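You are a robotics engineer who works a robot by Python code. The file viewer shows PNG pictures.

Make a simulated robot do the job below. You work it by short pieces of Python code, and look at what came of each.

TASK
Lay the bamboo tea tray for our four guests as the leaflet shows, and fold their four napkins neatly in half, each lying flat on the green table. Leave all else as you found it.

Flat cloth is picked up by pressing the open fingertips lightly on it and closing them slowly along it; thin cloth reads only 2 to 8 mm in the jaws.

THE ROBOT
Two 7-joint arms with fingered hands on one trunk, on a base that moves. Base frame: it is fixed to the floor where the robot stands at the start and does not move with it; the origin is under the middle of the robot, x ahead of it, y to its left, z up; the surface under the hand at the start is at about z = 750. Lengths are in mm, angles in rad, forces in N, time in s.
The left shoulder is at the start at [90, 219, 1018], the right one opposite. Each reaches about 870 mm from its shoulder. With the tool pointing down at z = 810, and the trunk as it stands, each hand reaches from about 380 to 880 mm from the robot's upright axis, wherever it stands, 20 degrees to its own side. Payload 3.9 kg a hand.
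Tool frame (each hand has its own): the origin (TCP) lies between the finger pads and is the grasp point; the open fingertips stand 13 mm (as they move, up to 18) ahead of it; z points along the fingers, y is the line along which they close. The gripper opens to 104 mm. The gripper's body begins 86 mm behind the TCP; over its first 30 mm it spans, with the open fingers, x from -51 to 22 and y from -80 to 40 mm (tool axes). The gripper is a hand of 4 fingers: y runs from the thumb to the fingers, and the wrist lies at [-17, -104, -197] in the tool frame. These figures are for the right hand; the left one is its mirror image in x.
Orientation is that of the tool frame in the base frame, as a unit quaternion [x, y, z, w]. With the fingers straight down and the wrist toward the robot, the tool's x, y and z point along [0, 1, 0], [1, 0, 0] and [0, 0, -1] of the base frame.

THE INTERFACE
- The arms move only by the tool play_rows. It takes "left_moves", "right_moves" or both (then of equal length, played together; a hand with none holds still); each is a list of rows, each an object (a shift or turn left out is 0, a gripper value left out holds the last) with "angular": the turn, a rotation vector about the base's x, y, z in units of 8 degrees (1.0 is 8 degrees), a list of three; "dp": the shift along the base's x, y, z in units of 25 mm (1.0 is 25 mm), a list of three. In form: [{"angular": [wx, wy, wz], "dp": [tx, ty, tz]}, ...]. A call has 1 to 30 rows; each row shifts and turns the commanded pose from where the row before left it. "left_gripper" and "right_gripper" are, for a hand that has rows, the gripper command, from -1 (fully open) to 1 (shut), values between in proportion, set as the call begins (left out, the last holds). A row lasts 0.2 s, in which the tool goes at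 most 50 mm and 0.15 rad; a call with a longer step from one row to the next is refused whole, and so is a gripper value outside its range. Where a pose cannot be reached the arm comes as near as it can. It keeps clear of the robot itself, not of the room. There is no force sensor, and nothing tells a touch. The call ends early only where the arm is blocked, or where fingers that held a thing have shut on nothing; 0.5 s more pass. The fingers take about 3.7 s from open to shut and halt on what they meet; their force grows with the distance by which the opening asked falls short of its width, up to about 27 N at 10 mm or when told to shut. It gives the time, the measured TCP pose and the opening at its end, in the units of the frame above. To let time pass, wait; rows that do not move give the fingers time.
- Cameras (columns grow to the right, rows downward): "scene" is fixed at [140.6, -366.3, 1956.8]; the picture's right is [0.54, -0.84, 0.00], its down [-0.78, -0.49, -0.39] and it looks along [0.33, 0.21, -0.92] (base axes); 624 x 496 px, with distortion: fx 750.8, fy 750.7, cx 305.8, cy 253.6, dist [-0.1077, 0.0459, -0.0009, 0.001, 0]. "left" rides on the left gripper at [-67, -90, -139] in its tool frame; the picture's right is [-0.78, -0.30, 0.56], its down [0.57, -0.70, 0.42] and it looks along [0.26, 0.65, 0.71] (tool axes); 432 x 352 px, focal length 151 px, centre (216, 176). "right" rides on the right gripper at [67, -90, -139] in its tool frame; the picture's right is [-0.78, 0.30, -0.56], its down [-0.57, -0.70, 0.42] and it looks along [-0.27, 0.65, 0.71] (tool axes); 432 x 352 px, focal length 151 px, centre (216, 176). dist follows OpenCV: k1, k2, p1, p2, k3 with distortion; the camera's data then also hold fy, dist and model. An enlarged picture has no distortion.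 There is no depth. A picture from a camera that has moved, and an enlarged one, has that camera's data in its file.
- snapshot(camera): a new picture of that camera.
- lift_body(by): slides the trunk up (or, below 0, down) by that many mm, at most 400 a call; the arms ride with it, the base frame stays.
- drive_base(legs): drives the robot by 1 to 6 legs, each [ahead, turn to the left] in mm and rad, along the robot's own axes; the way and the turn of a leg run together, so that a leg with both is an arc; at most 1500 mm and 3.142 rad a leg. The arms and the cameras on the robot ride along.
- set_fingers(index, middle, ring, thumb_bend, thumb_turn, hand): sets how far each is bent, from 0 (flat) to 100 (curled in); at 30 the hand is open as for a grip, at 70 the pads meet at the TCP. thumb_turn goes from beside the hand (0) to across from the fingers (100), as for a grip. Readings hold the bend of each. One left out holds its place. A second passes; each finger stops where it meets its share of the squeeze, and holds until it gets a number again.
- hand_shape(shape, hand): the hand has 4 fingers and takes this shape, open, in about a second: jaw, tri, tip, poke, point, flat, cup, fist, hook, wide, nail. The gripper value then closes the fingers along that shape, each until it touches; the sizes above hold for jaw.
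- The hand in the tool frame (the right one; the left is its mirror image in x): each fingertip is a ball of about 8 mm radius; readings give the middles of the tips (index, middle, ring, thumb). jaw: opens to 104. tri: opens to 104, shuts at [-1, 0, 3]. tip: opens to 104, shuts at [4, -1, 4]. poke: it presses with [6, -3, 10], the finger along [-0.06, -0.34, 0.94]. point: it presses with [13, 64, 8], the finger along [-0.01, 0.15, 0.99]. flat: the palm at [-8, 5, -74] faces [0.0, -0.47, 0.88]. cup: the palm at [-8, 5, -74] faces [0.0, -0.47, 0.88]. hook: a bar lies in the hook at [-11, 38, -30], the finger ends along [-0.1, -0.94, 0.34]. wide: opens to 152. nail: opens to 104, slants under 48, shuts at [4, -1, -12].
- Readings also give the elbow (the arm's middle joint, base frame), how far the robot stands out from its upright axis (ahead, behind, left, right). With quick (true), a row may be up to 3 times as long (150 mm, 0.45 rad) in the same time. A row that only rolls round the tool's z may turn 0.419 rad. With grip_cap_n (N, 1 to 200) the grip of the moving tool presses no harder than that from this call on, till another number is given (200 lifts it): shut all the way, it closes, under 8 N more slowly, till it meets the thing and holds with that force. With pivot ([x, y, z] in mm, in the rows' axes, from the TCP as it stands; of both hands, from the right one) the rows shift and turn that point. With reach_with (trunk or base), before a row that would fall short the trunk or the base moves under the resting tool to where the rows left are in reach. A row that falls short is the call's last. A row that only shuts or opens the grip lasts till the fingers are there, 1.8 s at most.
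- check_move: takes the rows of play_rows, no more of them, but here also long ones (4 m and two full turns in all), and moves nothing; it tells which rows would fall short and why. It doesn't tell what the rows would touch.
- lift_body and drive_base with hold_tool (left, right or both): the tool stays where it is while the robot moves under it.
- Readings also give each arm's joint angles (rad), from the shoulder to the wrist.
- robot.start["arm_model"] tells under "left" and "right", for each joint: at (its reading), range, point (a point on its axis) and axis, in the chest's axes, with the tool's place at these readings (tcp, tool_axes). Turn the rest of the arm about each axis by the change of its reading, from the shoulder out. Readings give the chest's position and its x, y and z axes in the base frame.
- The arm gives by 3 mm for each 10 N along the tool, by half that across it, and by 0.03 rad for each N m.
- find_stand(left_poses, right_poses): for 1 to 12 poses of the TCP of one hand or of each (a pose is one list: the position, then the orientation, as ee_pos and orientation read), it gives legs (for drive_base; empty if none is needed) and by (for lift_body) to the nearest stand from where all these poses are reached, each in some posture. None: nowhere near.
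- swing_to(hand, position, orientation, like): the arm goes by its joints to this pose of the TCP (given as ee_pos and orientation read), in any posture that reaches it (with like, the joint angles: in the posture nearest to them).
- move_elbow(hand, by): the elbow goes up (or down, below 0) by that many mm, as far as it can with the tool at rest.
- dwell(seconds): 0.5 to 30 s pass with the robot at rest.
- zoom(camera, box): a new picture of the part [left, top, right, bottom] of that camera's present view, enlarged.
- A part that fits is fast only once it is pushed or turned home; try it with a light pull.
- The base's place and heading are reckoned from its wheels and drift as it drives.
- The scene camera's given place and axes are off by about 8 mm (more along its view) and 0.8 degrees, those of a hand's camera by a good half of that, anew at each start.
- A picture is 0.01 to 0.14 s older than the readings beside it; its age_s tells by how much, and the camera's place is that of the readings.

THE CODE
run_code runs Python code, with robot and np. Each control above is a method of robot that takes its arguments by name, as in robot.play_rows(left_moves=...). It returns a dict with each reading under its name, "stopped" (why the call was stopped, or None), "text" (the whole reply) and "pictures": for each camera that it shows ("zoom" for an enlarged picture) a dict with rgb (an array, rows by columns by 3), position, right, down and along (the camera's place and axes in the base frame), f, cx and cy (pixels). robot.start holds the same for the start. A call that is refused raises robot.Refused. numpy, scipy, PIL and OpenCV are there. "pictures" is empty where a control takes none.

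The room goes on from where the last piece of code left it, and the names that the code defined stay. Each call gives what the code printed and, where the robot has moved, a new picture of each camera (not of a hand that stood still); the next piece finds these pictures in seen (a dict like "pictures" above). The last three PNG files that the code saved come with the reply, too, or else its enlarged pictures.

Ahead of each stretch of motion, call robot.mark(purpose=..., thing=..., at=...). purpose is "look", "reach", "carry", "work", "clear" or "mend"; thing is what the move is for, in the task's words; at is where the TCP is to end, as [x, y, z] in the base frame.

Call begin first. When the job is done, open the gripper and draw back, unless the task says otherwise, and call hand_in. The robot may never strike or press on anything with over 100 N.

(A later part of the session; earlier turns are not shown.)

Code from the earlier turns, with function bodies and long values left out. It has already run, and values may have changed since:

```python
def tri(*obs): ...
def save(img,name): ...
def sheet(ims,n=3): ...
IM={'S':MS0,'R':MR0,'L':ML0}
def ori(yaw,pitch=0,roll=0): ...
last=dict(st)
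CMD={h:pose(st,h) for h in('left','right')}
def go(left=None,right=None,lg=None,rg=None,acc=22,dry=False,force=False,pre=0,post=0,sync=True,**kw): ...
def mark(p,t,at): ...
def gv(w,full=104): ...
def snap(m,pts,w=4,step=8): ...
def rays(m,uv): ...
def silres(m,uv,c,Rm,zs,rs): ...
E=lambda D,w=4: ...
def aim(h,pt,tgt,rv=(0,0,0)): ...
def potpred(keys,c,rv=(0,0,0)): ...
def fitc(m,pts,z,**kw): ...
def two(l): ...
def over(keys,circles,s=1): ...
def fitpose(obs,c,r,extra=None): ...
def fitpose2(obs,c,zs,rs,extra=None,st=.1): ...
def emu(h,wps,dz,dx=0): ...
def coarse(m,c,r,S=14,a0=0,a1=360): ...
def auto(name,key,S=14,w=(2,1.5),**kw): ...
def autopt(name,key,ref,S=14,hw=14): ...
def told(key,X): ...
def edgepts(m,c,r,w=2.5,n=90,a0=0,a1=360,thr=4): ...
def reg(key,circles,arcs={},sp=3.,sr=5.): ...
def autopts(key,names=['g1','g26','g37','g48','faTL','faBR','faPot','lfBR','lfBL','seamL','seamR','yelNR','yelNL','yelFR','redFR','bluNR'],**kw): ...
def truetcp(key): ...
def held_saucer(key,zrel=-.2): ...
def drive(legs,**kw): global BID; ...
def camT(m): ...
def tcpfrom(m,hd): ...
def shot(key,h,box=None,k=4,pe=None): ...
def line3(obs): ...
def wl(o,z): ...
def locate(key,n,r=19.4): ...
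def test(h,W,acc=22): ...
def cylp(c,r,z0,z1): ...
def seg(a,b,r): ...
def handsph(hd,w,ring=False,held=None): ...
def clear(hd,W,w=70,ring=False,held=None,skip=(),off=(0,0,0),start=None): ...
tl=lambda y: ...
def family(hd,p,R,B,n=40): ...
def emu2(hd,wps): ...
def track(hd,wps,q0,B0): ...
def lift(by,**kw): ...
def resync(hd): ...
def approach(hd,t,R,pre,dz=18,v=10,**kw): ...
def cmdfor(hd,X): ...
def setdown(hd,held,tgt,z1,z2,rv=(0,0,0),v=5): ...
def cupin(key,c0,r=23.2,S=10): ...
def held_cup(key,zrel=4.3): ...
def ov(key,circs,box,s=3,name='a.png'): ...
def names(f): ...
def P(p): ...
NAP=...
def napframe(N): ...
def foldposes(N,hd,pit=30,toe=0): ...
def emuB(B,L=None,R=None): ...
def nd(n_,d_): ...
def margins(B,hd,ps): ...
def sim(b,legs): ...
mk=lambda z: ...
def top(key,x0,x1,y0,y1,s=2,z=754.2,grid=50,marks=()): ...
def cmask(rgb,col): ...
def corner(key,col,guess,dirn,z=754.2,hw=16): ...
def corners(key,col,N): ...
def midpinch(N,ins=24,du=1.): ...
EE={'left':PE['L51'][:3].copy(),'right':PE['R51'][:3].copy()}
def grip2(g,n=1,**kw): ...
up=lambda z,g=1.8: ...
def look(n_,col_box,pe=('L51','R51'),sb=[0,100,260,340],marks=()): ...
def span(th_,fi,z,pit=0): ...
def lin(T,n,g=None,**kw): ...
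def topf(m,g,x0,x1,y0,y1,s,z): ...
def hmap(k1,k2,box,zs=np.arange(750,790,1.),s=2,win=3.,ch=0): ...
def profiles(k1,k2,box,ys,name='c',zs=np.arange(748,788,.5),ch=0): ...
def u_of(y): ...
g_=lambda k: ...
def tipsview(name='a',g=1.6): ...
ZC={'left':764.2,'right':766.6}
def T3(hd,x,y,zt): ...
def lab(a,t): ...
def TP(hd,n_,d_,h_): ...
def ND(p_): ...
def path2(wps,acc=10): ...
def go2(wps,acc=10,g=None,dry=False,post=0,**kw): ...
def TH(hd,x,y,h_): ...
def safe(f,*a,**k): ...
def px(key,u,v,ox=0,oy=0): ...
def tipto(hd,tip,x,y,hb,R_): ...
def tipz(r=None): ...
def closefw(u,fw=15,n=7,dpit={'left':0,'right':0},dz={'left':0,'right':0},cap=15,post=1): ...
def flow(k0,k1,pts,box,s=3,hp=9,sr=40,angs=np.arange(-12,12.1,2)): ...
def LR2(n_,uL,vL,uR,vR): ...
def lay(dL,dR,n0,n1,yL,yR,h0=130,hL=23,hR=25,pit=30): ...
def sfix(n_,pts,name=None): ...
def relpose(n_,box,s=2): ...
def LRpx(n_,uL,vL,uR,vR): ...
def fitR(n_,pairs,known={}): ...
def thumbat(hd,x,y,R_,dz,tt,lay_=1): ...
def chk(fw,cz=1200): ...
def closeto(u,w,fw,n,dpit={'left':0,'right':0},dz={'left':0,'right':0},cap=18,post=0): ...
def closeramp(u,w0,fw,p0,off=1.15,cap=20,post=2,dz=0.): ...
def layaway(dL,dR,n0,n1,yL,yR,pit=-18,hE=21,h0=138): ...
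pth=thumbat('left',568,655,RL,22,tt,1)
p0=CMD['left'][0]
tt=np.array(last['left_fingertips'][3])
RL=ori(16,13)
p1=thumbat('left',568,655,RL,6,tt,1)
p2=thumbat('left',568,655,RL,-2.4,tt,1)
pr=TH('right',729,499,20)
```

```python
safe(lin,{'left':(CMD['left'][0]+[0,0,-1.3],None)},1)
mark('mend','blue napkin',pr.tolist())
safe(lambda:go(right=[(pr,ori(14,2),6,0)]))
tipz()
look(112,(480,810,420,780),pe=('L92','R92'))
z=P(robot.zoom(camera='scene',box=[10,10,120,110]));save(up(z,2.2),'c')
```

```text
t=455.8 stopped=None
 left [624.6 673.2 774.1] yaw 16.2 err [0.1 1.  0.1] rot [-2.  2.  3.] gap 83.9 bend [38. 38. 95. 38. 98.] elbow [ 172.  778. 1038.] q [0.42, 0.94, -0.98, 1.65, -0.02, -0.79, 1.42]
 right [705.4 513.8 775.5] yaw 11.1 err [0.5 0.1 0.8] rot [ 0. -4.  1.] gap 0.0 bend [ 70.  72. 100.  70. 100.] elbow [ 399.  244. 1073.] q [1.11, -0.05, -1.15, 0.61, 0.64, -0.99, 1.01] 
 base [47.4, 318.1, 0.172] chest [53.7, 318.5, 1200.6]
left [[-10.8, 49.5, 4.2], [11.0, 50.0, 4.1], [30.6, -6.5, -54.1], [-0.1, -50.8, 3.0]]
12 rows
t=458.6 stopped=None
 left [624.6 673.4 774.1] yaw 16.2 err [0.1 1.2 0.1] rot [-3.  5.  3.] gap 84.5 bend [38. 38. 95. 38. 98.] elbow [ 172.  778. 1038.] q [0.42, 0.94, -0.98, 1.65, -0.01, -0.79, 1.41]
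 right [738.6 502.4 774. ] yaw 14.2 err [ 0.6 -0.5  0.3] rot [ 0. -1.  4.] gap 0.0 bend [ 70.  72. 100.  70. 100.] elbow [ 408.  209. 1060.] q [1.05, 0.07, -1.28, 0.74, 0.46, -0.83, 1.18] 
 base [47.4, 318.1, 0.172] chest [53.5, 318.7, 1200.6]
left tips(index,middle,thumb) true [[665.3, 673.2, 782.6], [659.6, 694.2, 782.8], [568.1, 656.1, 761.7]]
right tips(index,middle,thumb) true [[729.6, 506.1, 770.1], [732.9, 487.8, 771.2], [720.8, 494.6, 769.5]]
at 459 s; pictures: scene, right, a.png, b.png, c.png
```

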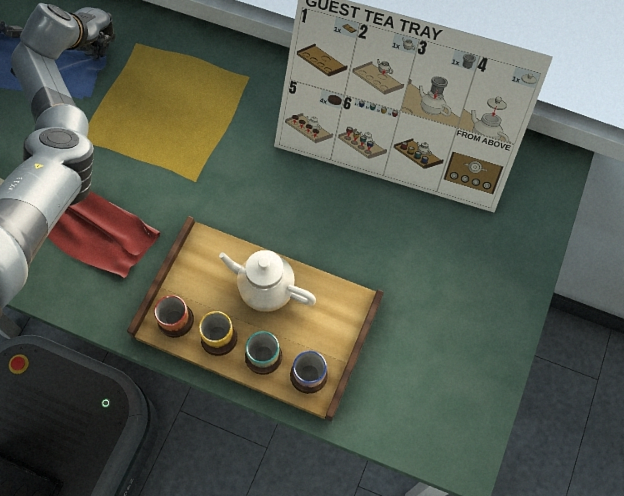

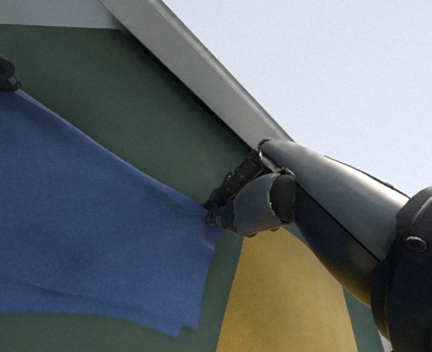

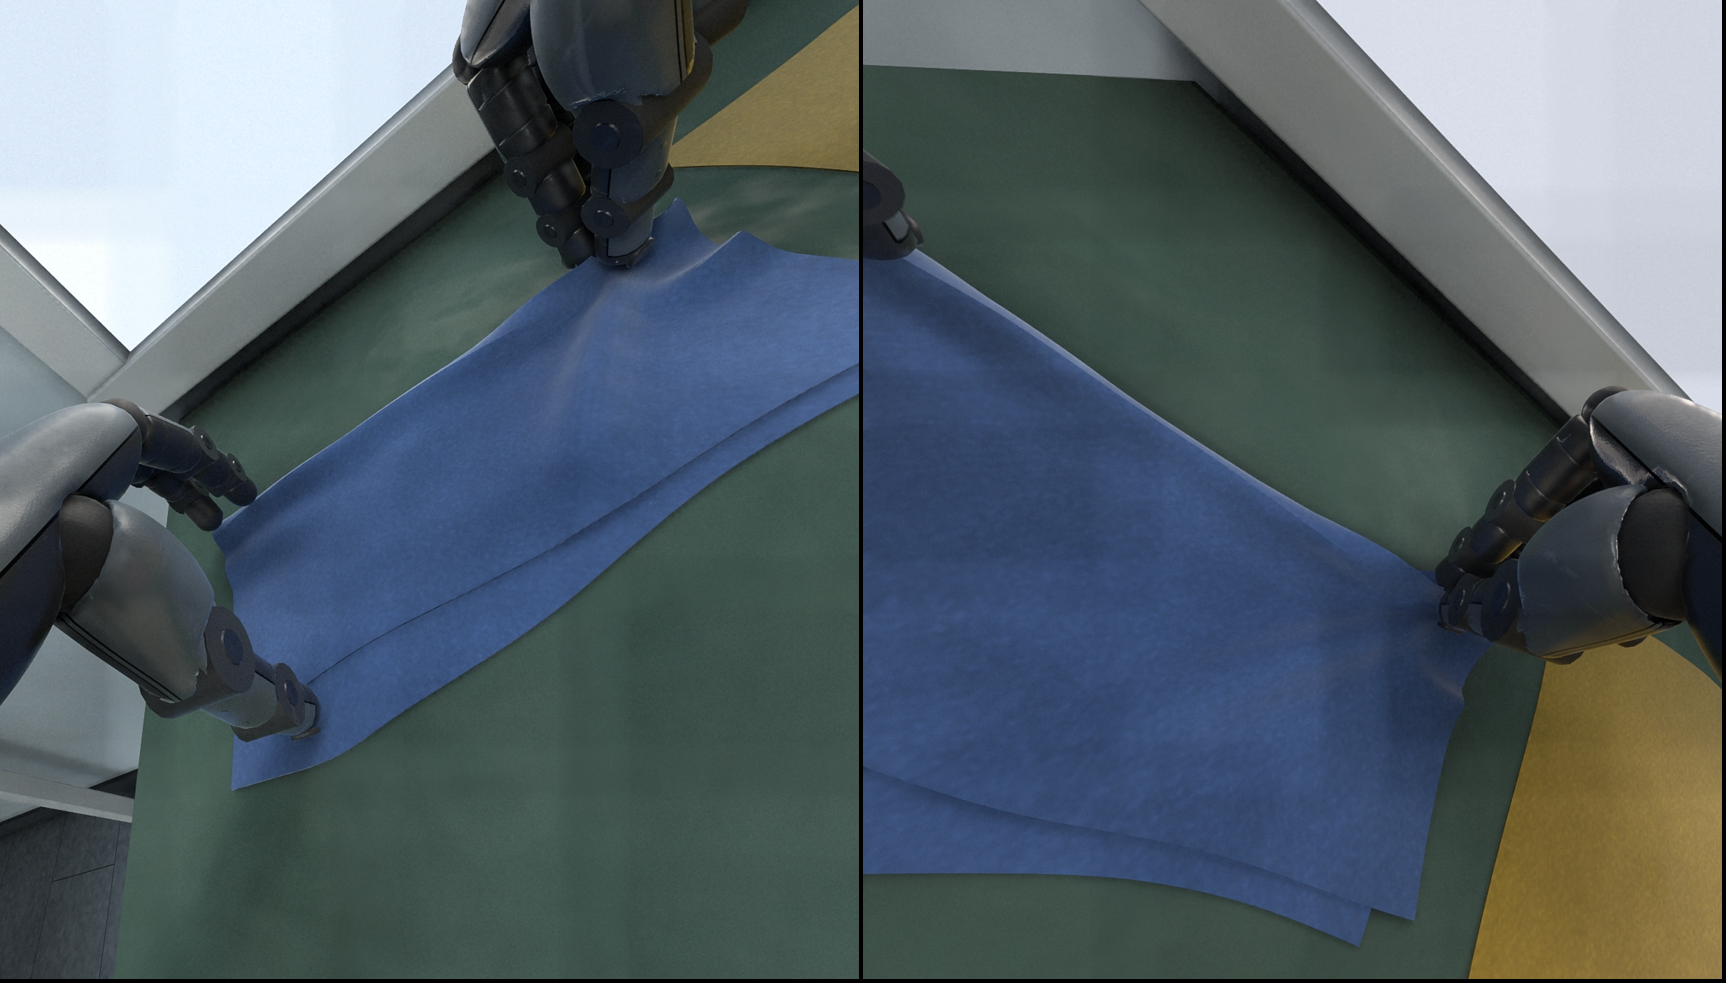

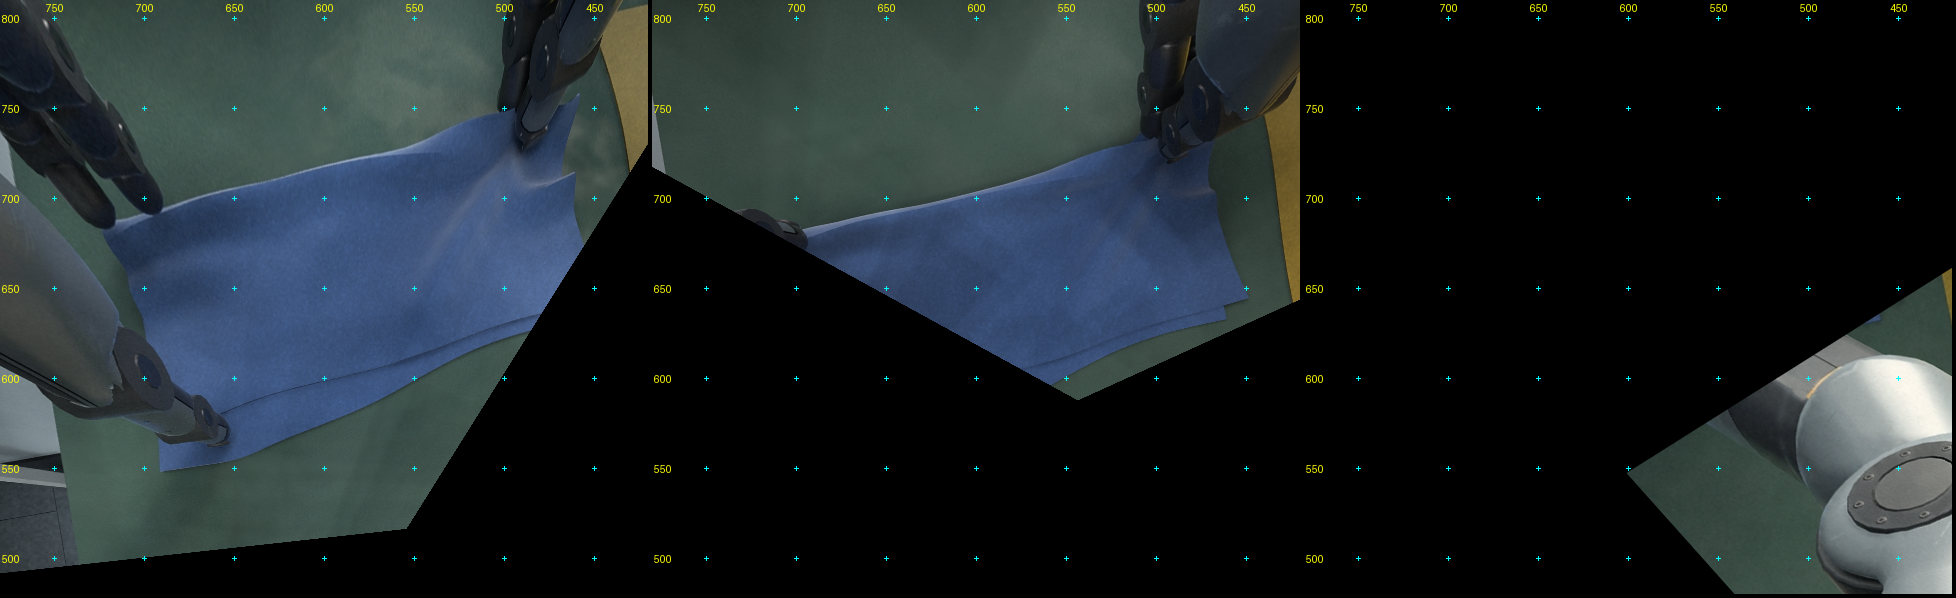

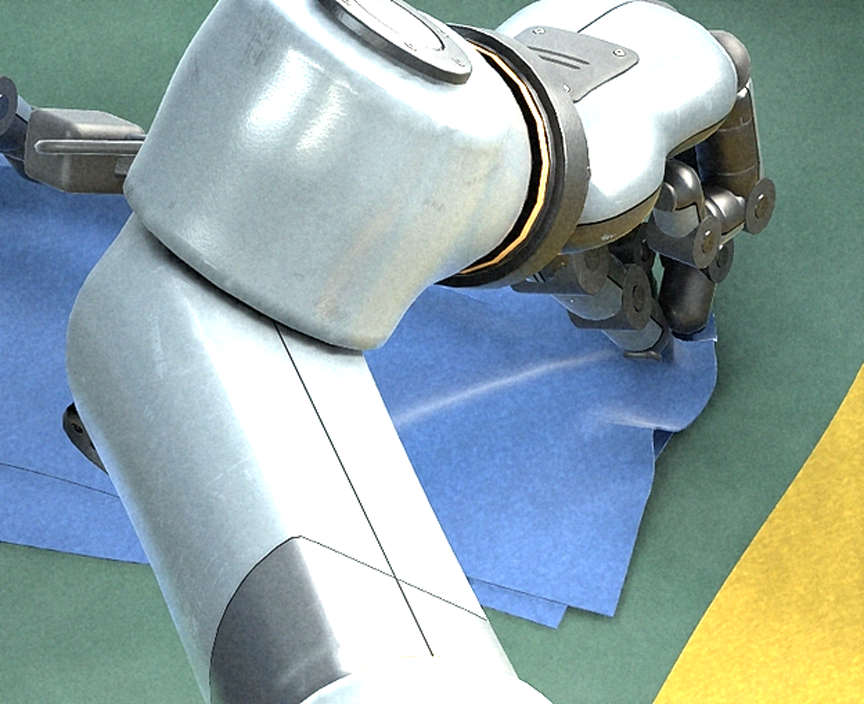

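```python
pR0=CMD['right'][0];pL0=CMD['left'][0]
ttR=np.array([0,-51,3.]);ttL=np.array([0,-51,3.])
RR=ori(20,10);RL=ori(18,13)
qR=thumbat('right',645,492,RR,22,ttR,1);qL=thumbat('left',592,672,RL,18,ttL,1)
mark('clear','blue napkin',qR.tolist())
WL=[(pL0+[0,0,12],RL,5,4),(qL,RL,10,0)]
WR=[(pR0+[-3,2,4],ori(14,2),3,0),(pR0+[-6,2,26],ori(16,5),8,10),(qR,RR,12,0)]
safe(lambda:go(left=WL,right=WR,rg=gv(84),pre=3,post=1))
tipz()
look(113,(480,810,420,780),pe=('L92','R92'))
z=P(robot.zoom(camera='scene',box=[10,10,120,110]));save(up(z,2.2),'c')
```

```text
12 rows
t=462.1 stopped=None
 left [648.6 692.  794.8] yaw 18.1 err [ 0.4  1.3 -0.9] rot [-0. -1.  2.] gap 85.2 bend [38. 38. 95. 37. 98.] elbow [ 188.  779. 1050.] q [0.49, 0.95, -0.98, 1.61, 0.07, -0.8, 1.39]
 right [701.5 513.1 797.3] yaw 20.1 err [ 0.8  0.2 -0. ] rot [-2.  2.  2.] gap 85.1 bend [37. 38. 95. 37. 99.] elbow [ 413.  152. 1045.] q [0.96, 0.25, -1.32, 1.13, 0.2, -0.89, 1.33] 
 base [47.4, 318.1, 0.172] chest [54.1, 318.8, 1201.1]
left tips(index,middle,thumb) true [[689.1, 693.4, 803.6], [682.8, 714.3, 803.8], [592.6, 673.1, 782.1]]
right tips(index,middle,thumb) true [[735.3, 536.5, 801.6], [743.9, 515.6, 802.3], [645.3, 492.1, 786.2]]
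at 462 s; pictures: scene, right, left, a.png, b.png, c.png
```

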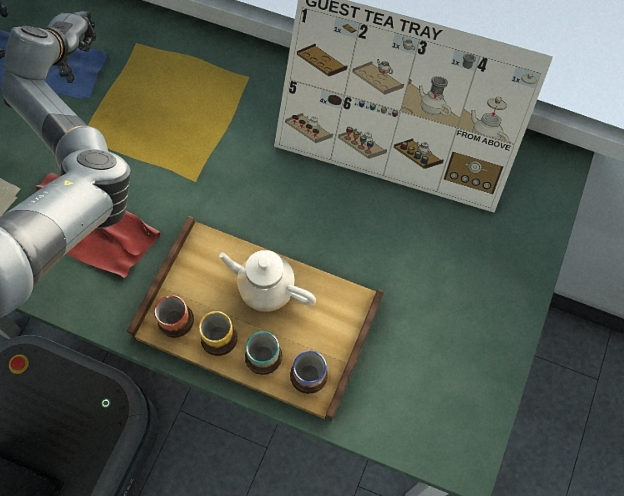

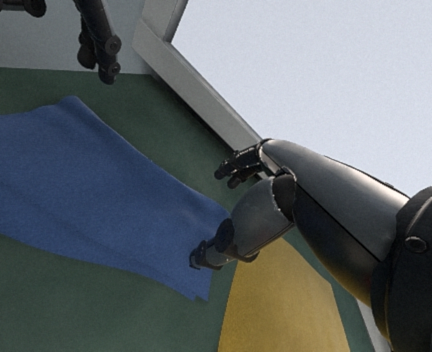

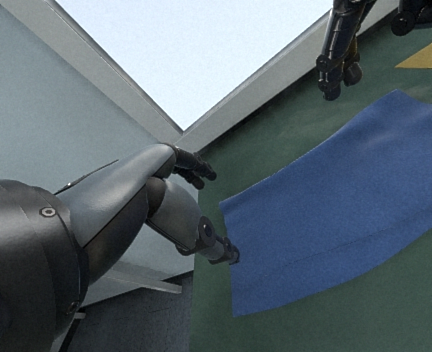

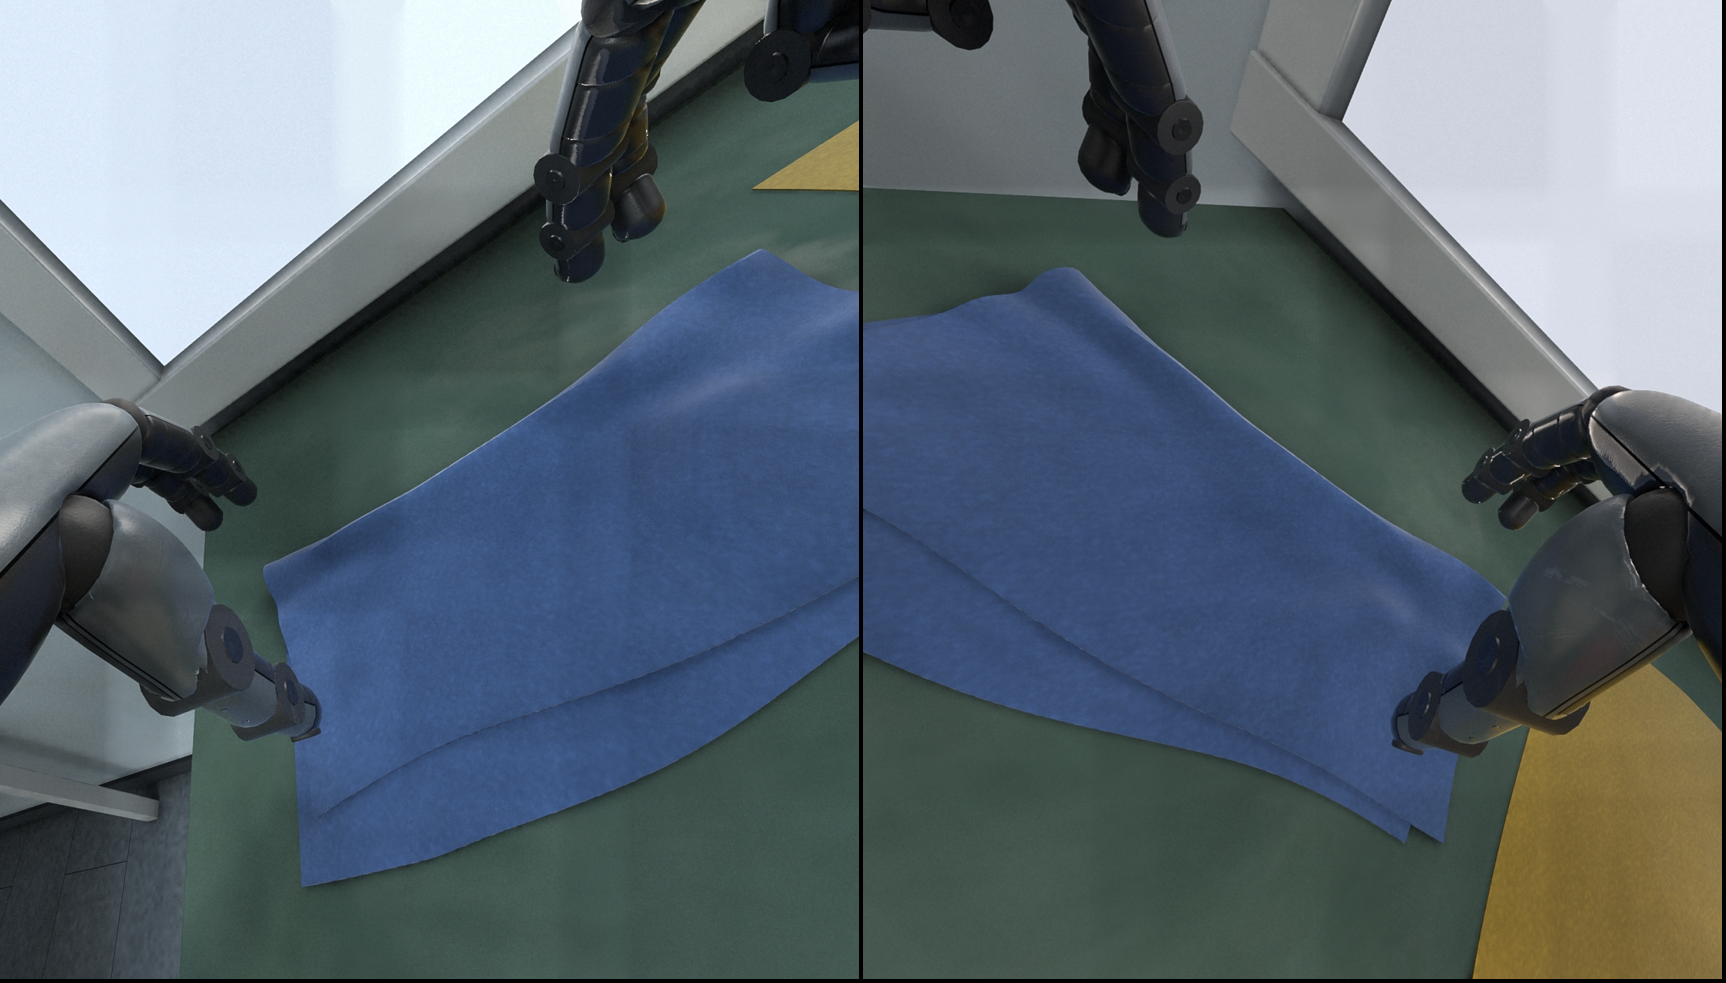

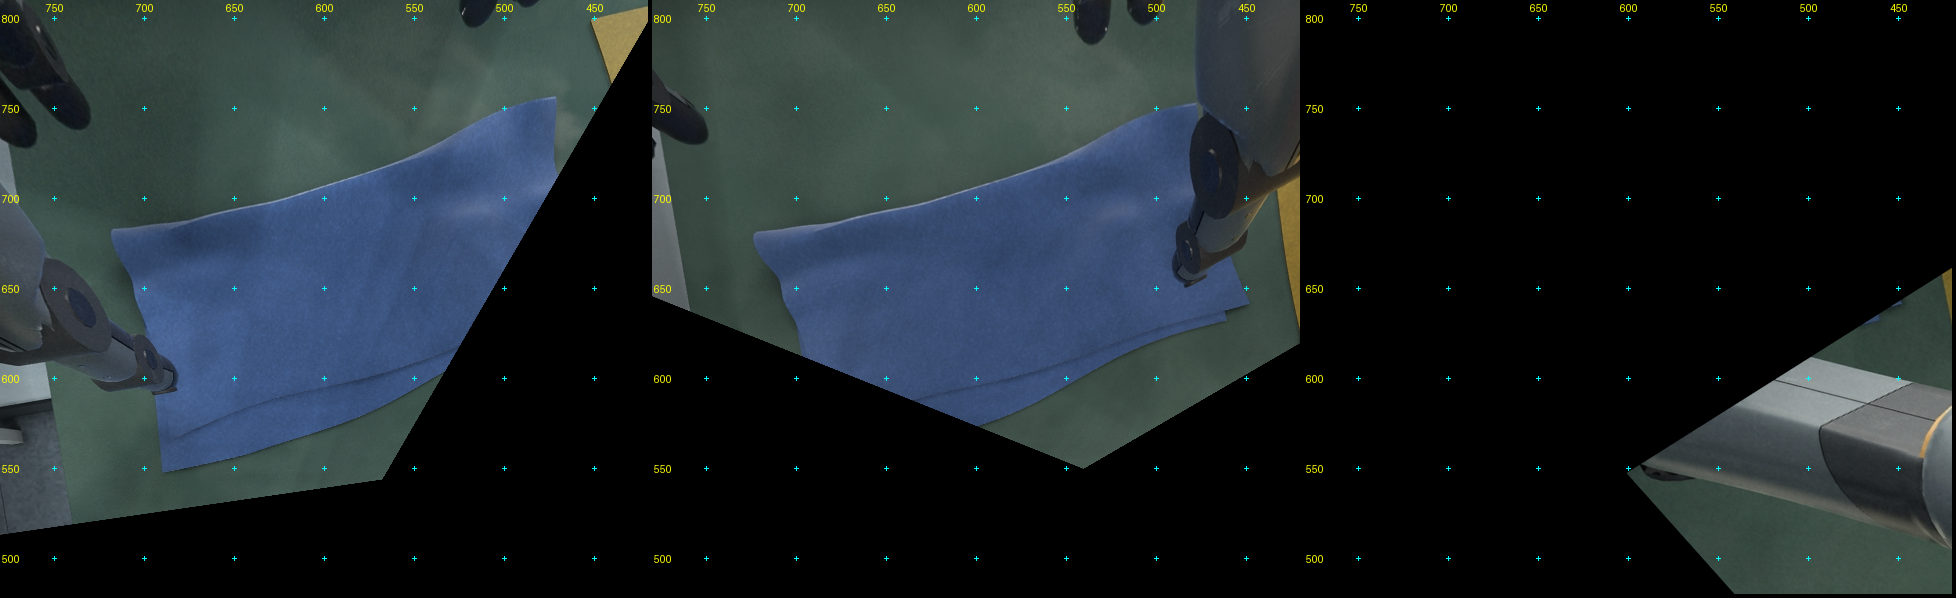

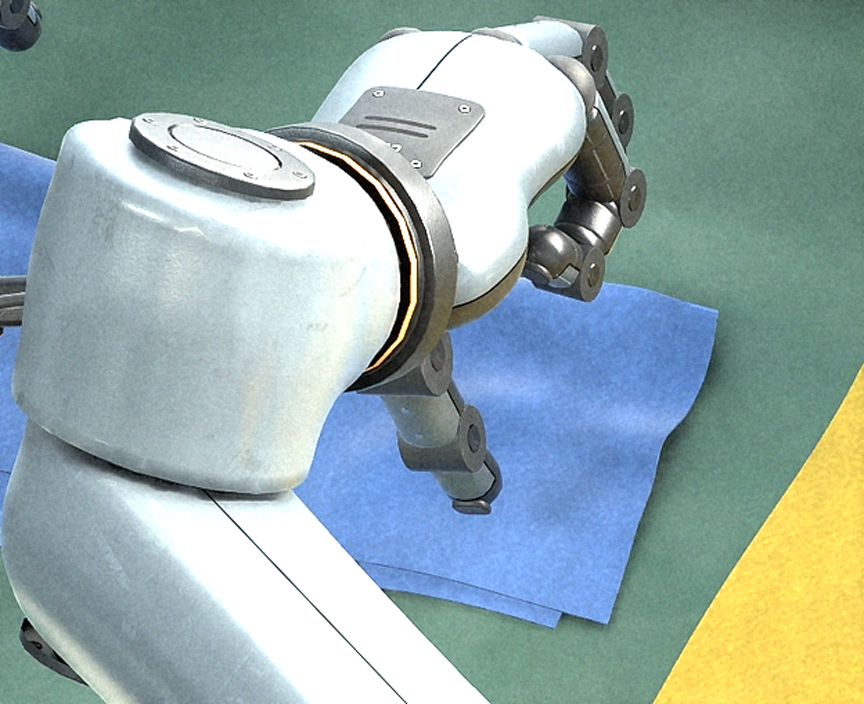

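```python
print(tri((IM['L113'],881,810),(IM['R113'],299,383)))
print(tri((IM['L113'],1589,357),(z,716/864*z['rgb'].shape[1],311/704*z['rgb'].shape[0])))
```

```text
(array([663. , 696.3, 781.8]), [2.7, 2.7])
(array([736.6, 487. , 756.8]), [7.1, 7.1])
at 462 s; pictures: none, as the robot has not moved
```

```python
profiles('L113','R113',(600,760,470,720),[690,670,640,600,560,530,510,495],'c',ch=2)
save(sheet([up(P(robot.zoom(camera='right',box=[20,70,140,168])),2.2),up(P(robot.zoom(camera='left',box=[330,70,432,153])),2.2)],2),'a')
```

```text
at 462 s; pictures: c.png, a.png
```

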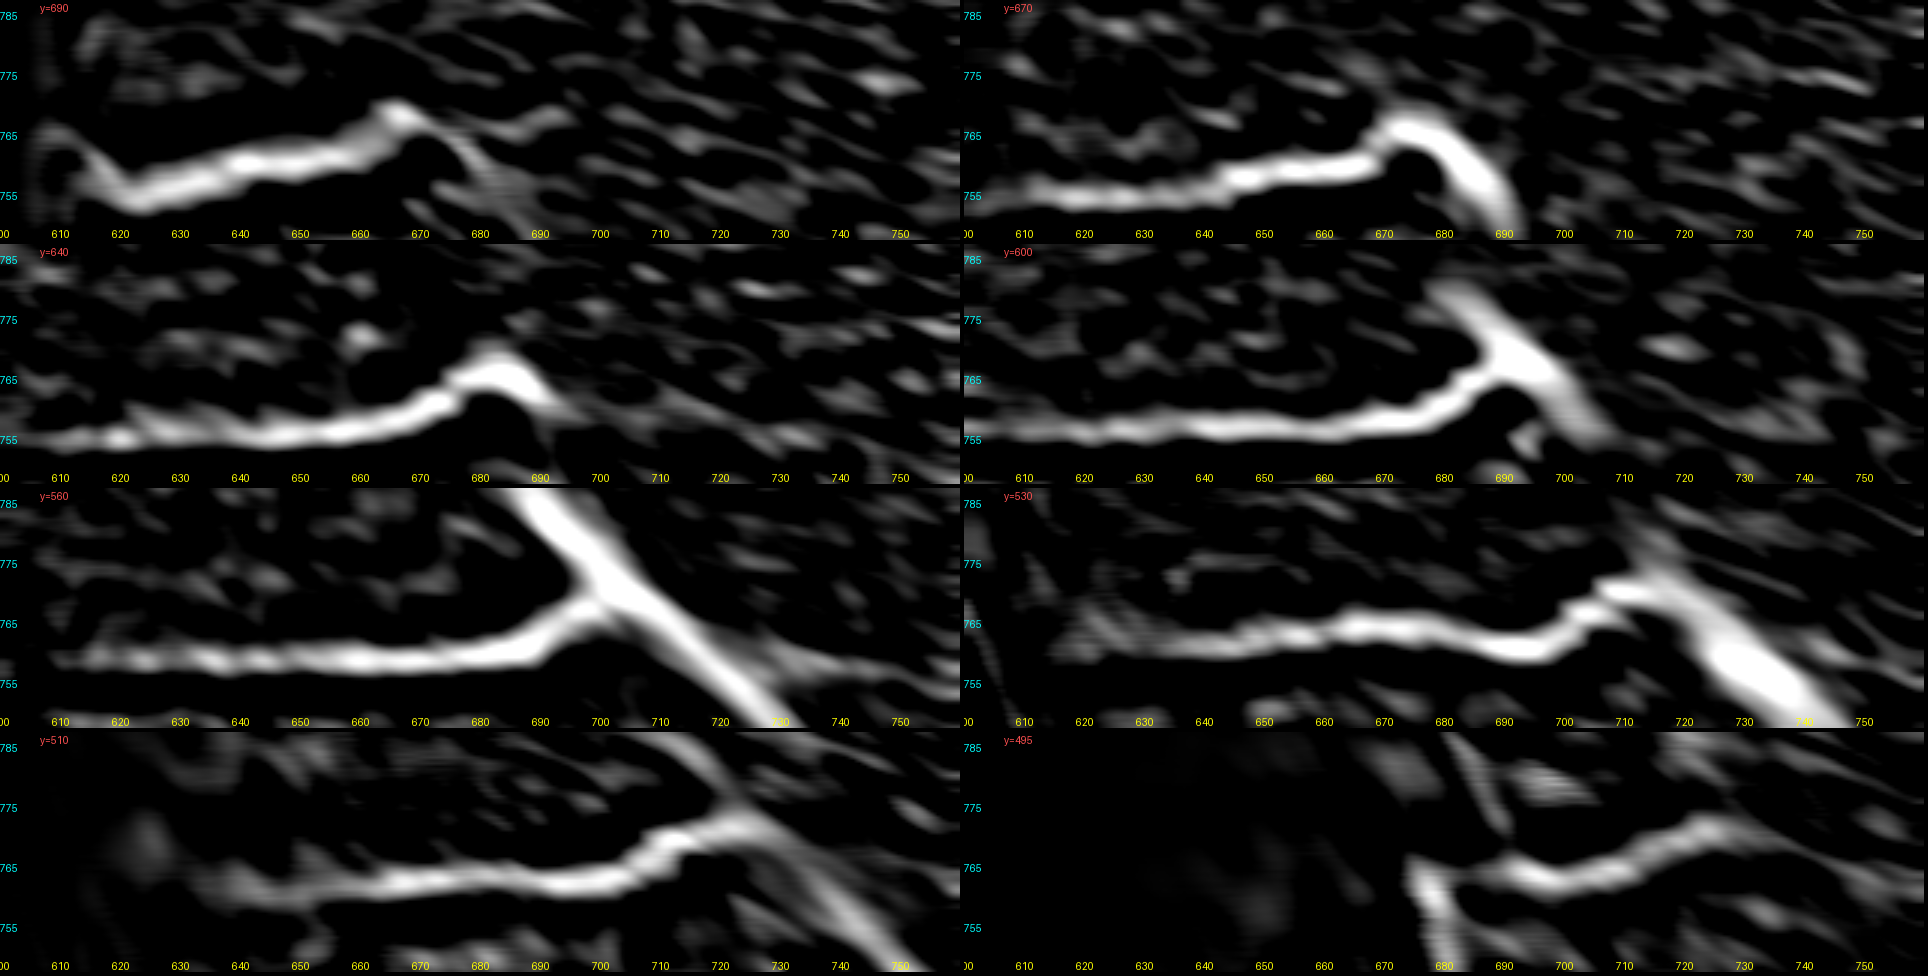

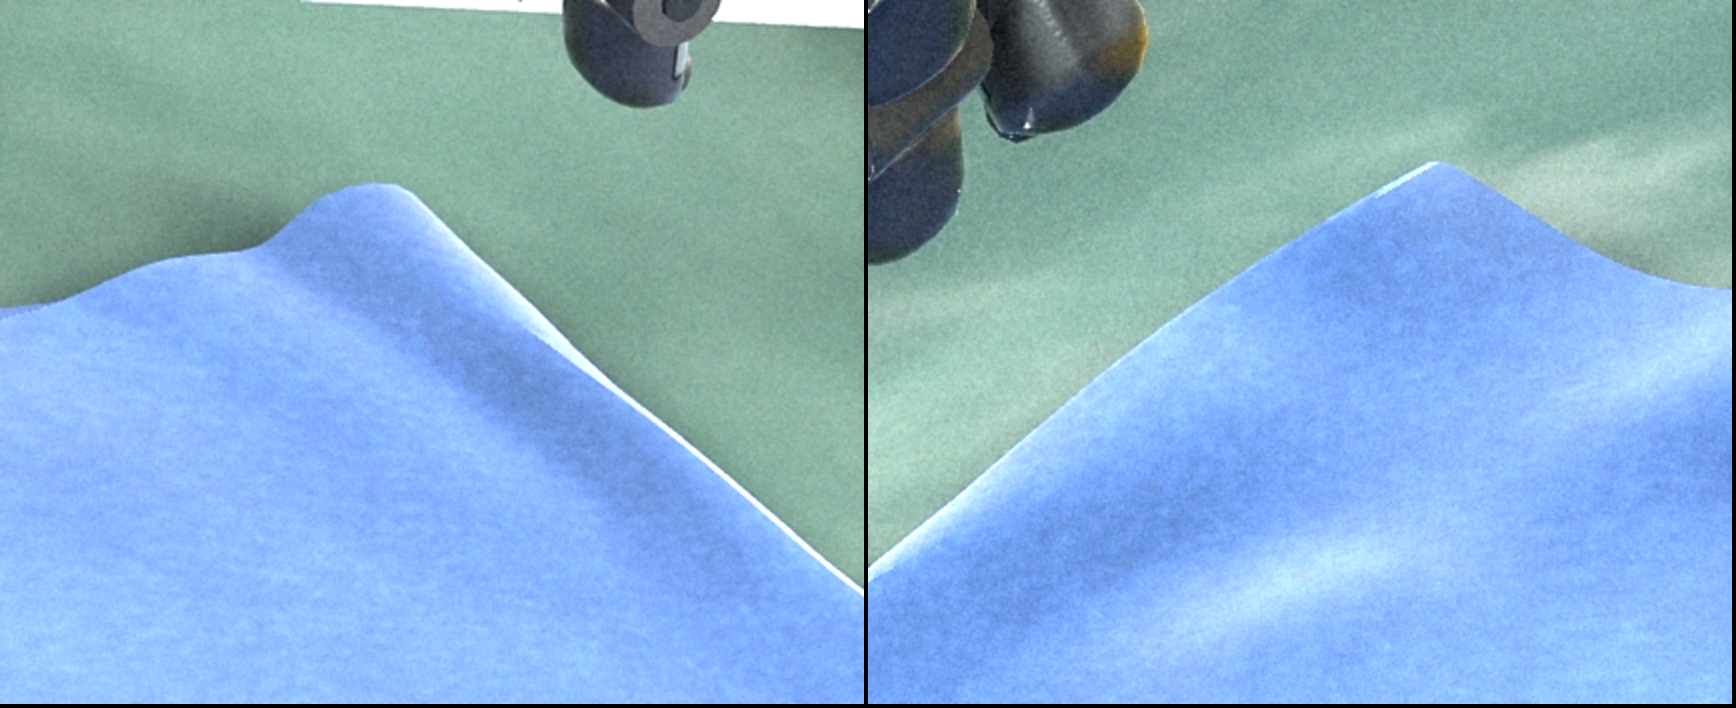

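```python
tt=np.array(last['left_fingertips'][3]);RL=ori(18,13)
a0=thumbat('left',601,640,RL,7,tt,2);a1=thumbat('left',601,640,RL,-2.6,tt,2);a2=thumbat('left',585.5,643,RL,-2.6,tt,2);a3=thumbat('left',585.5,643,RL,14,tt,2)
print(a1,CMD['left'][0])
mark('work','blue napkin',a2.tolist())
safe(lambda:go(left=[(a0,RL,14,4),(a1,RL,4,0)]))
safe(lin,{'left':(a2,RL)},4)
tipz()
look(114,(480,810,420,780),pe=('L92','R92'))
```

```text
[657.  658.8 775.8] [648.2 690.7 795.7]
6 rows
t=463.6 stopped=None
 left [657.9 660.  775. ] yaw 18.1 err [ 0.9  1.2 -0.8] rot [-0. -1.  2.] gap 85.2 bend [38. 38. 95. 37. 98.] elbow [ 202.  758. 1030.] q [0.5, 0.84, -1.0, 1.54, 0.0, -0.83, 1.41]
 right [701.5 513.1 797.6] yaw 20.1 err [0.8 0.2 0.3] rot [-2.  2.  2.] gap 85.1 bend [37. 38. 95. 37. 99.] elbow [ 413.  152. 1045.] q [0.96, 0.24, -1.32, 1.13, 0.2, -0.89, 1.33] 
 base [47.4, 318.1, 0.172] chest [54.0, 318.6, 1201.1]
t=464.9 stopped=None
 left [642.2 663.  775.1] yaw 18.2 err [ 0.7  1.2 -0.7] rot [1. 0. 3.] gap 84.9 bend [38. 38. 95. 37. 98.] elbow [ 189.  765. 1031.] q [0.46, 0.87, -0.99, 1.59, -0.02, -0.84, 1.42]
 right [701.5 513.  797.6] yaw 20.1 err [0.8 0.1 0.3] rot [-2.  2.  2.] gap 85.1 bend [37. 38. 95. 37. 99.] elbow [ 413.  152. 1045.] q [0.96, 0.24, -1.32, 1.13, 0.2, -0.89, 1.33] 
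 base [47.4, 318.1, 0.172] chest [54.0, 318.6, 1201.1]
left [[-10.8, 49.5, 4.2], [11.0, 50.0, 4.1], [30.6, -6.5, -54.1], [-0.1, -50.5, 3.7]]
left tips(index,middle,thumb) true [[682.7, 664.5, 783.9], [676.3, 685.3, 784.1], [586.7, 644.2, 761.9]]
right tips(index,middle,thumb) true [[735.3, 536.4, 801.9], [743.9, 515.5, 802.6], [645.3, 492.0, 786.5]]
at 465 s; pictures: scene, left, a.png, b.png
```

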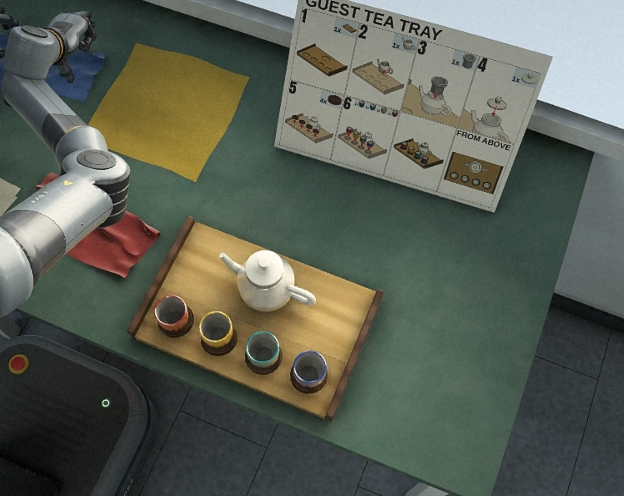

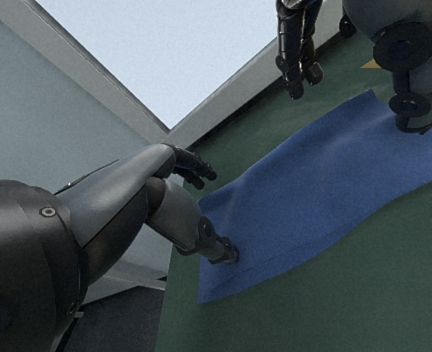

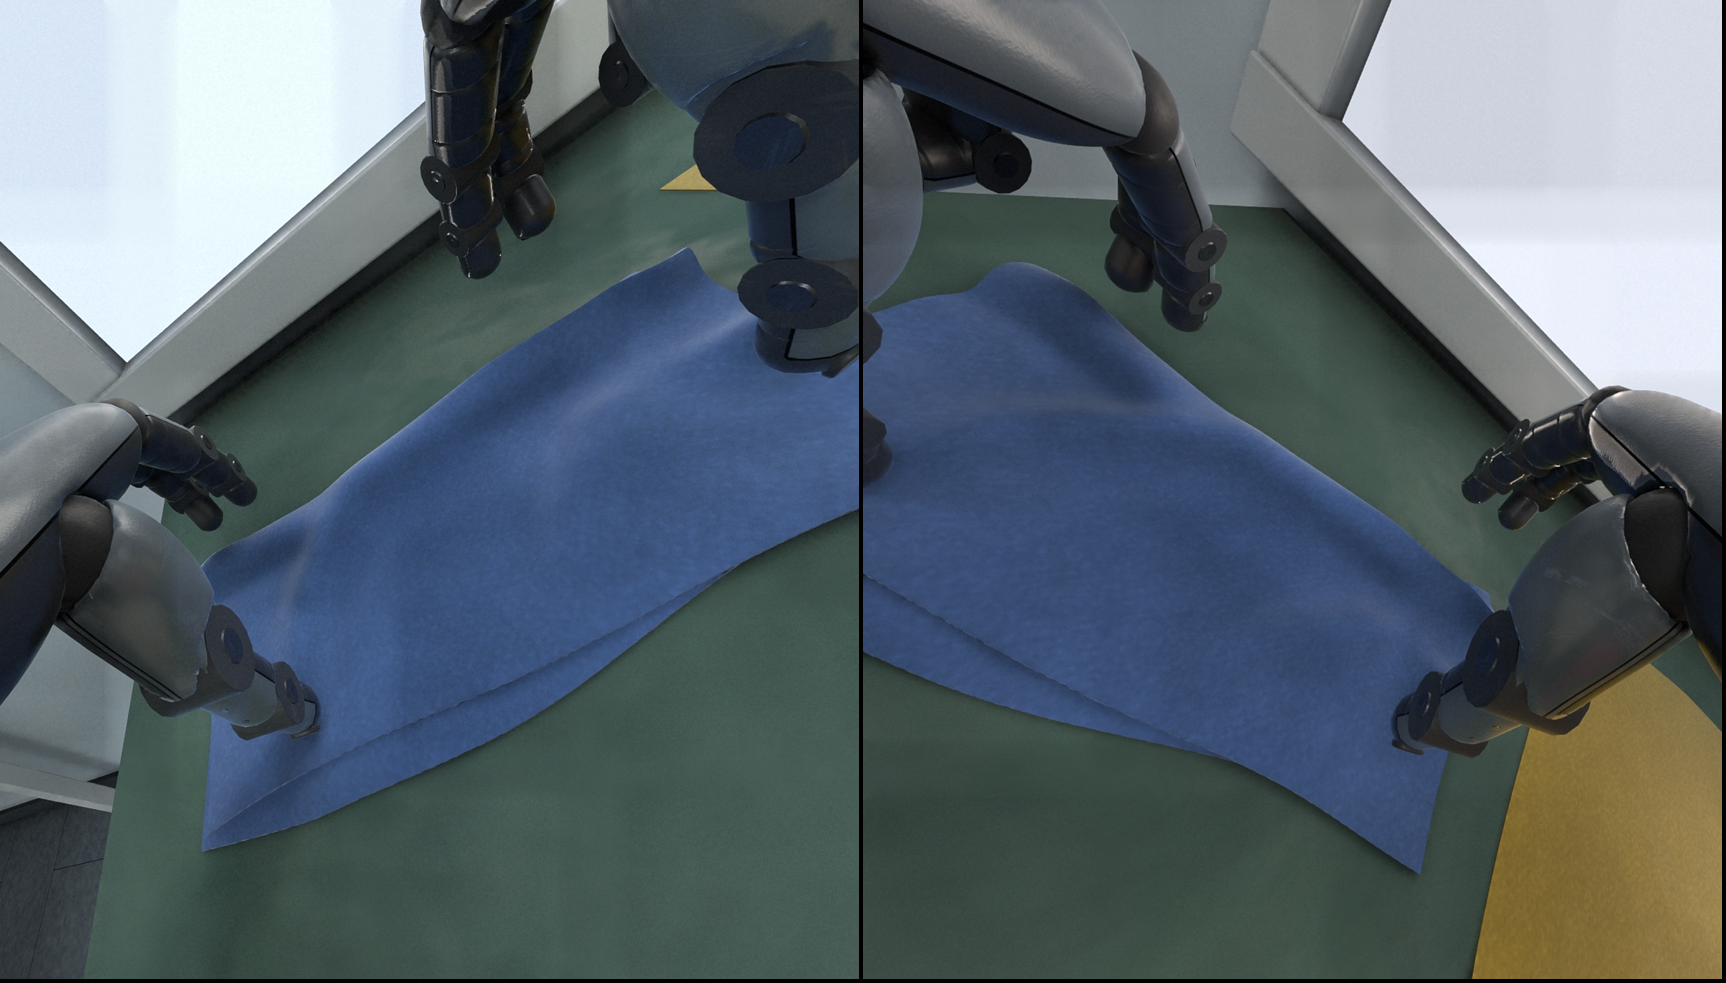

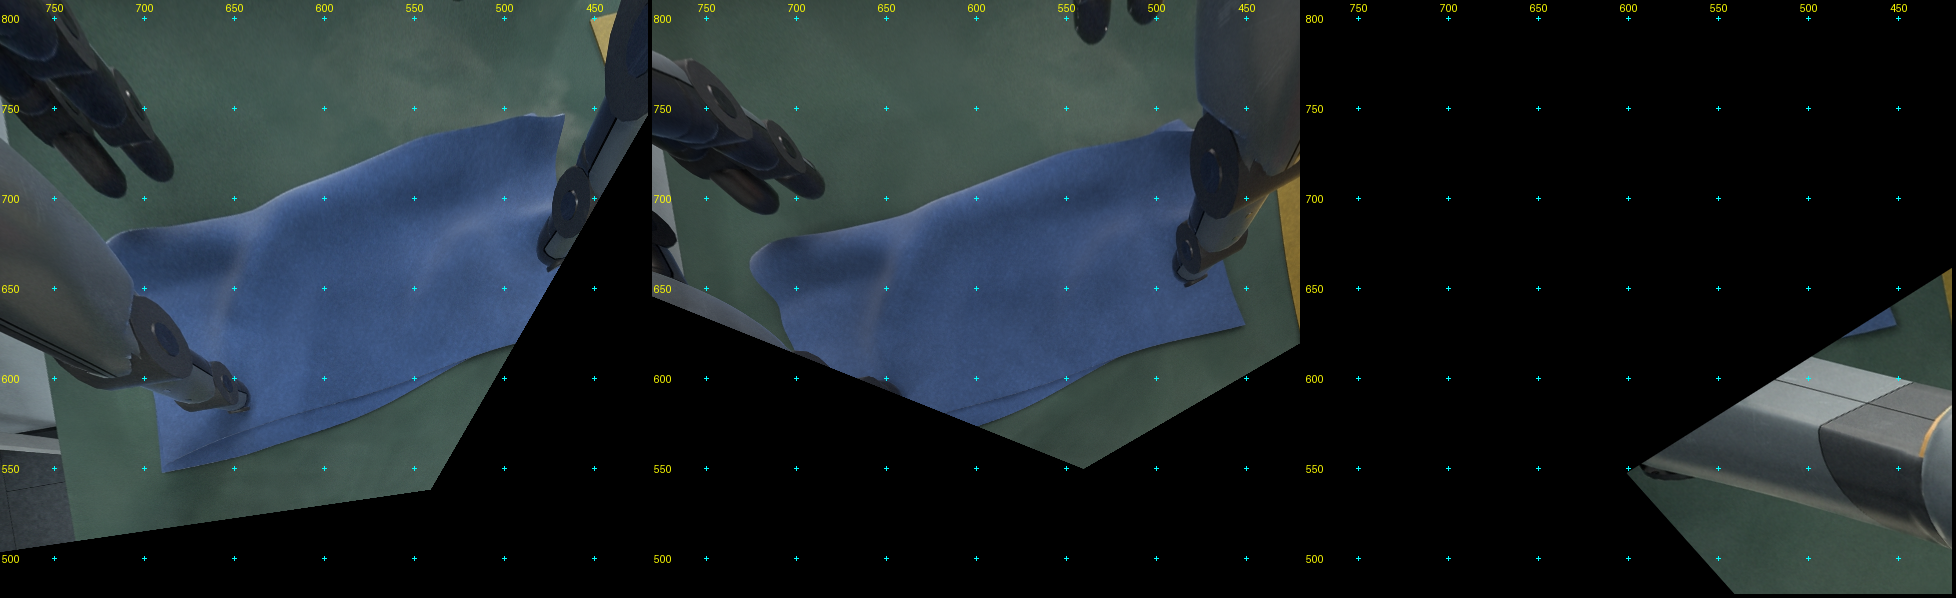

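```python
mark('clear','blue napkin',(CMD['left'][0]+[0,0,26]).tolist())
safe(lambda:go(left=[(CMD['left'][0]+[0,0,8],RL,5,3),(CMD['left'][0]+[6,6,28],RL,14,0)]))
look(115,(480,810,420,780),pe=('L92','R92'))
profiles('L115','R115',(600,760,470,720),[690,670,640,600,560,530,510,495],'c',ch=2)
print(NAP)
```

```text
4 rows
t=466.2 stopped=None
 left [647.4 668.5 802.9] yaw 18.1 err [-0.1  0.7 -0.9] rot [-0. -1.  2.] gap 85.2 bend [38. 38. 95. 37. 98.] elbow [ 192.  776. 1046.] q [0.5, 0.93, -0.99, 1.66, 0.06, -0.87, 1.4]
 right [701.6 513.  797.7] yaw 20.1 err [0.9 0.1 0.4] rot [-2.  2.  2.] gap 85.1 bend [37. 38. 95. 37. 99.] elbow [ 414.  152. 1044.] q [0.96, 0.25, -1.31, 1.13, 0.21, -0.89, 1.33] 
 base [47.4, 318.1, 0.172] chest [53.8, 318.8, 1199.8]
{'red': {'FR': (536.8, 145.2), 'FL': (511.4, 392.3), 'NL': (260.5, 372), 'NR': (285.8, 121.9)}, 'yellow': {'NR': (601, 163), 'FR': (848, 211), 'FL': (797, 455), 'NL': (551, 407)}, 'blue': {'NR': (537.4, 472), 'FR': (788.8, 497.3), 'FL': (762.2, 746.2), 'NL': (508.2, 718.5)}, 'white': {'NR': (245.8, 414.5), 'FR': (494.7, 457), 'FL': (448.6, 702.7), 'NL': (203, 659)}}
at 466 s; pictures: scene, left, a.png, b.png, c.png
```

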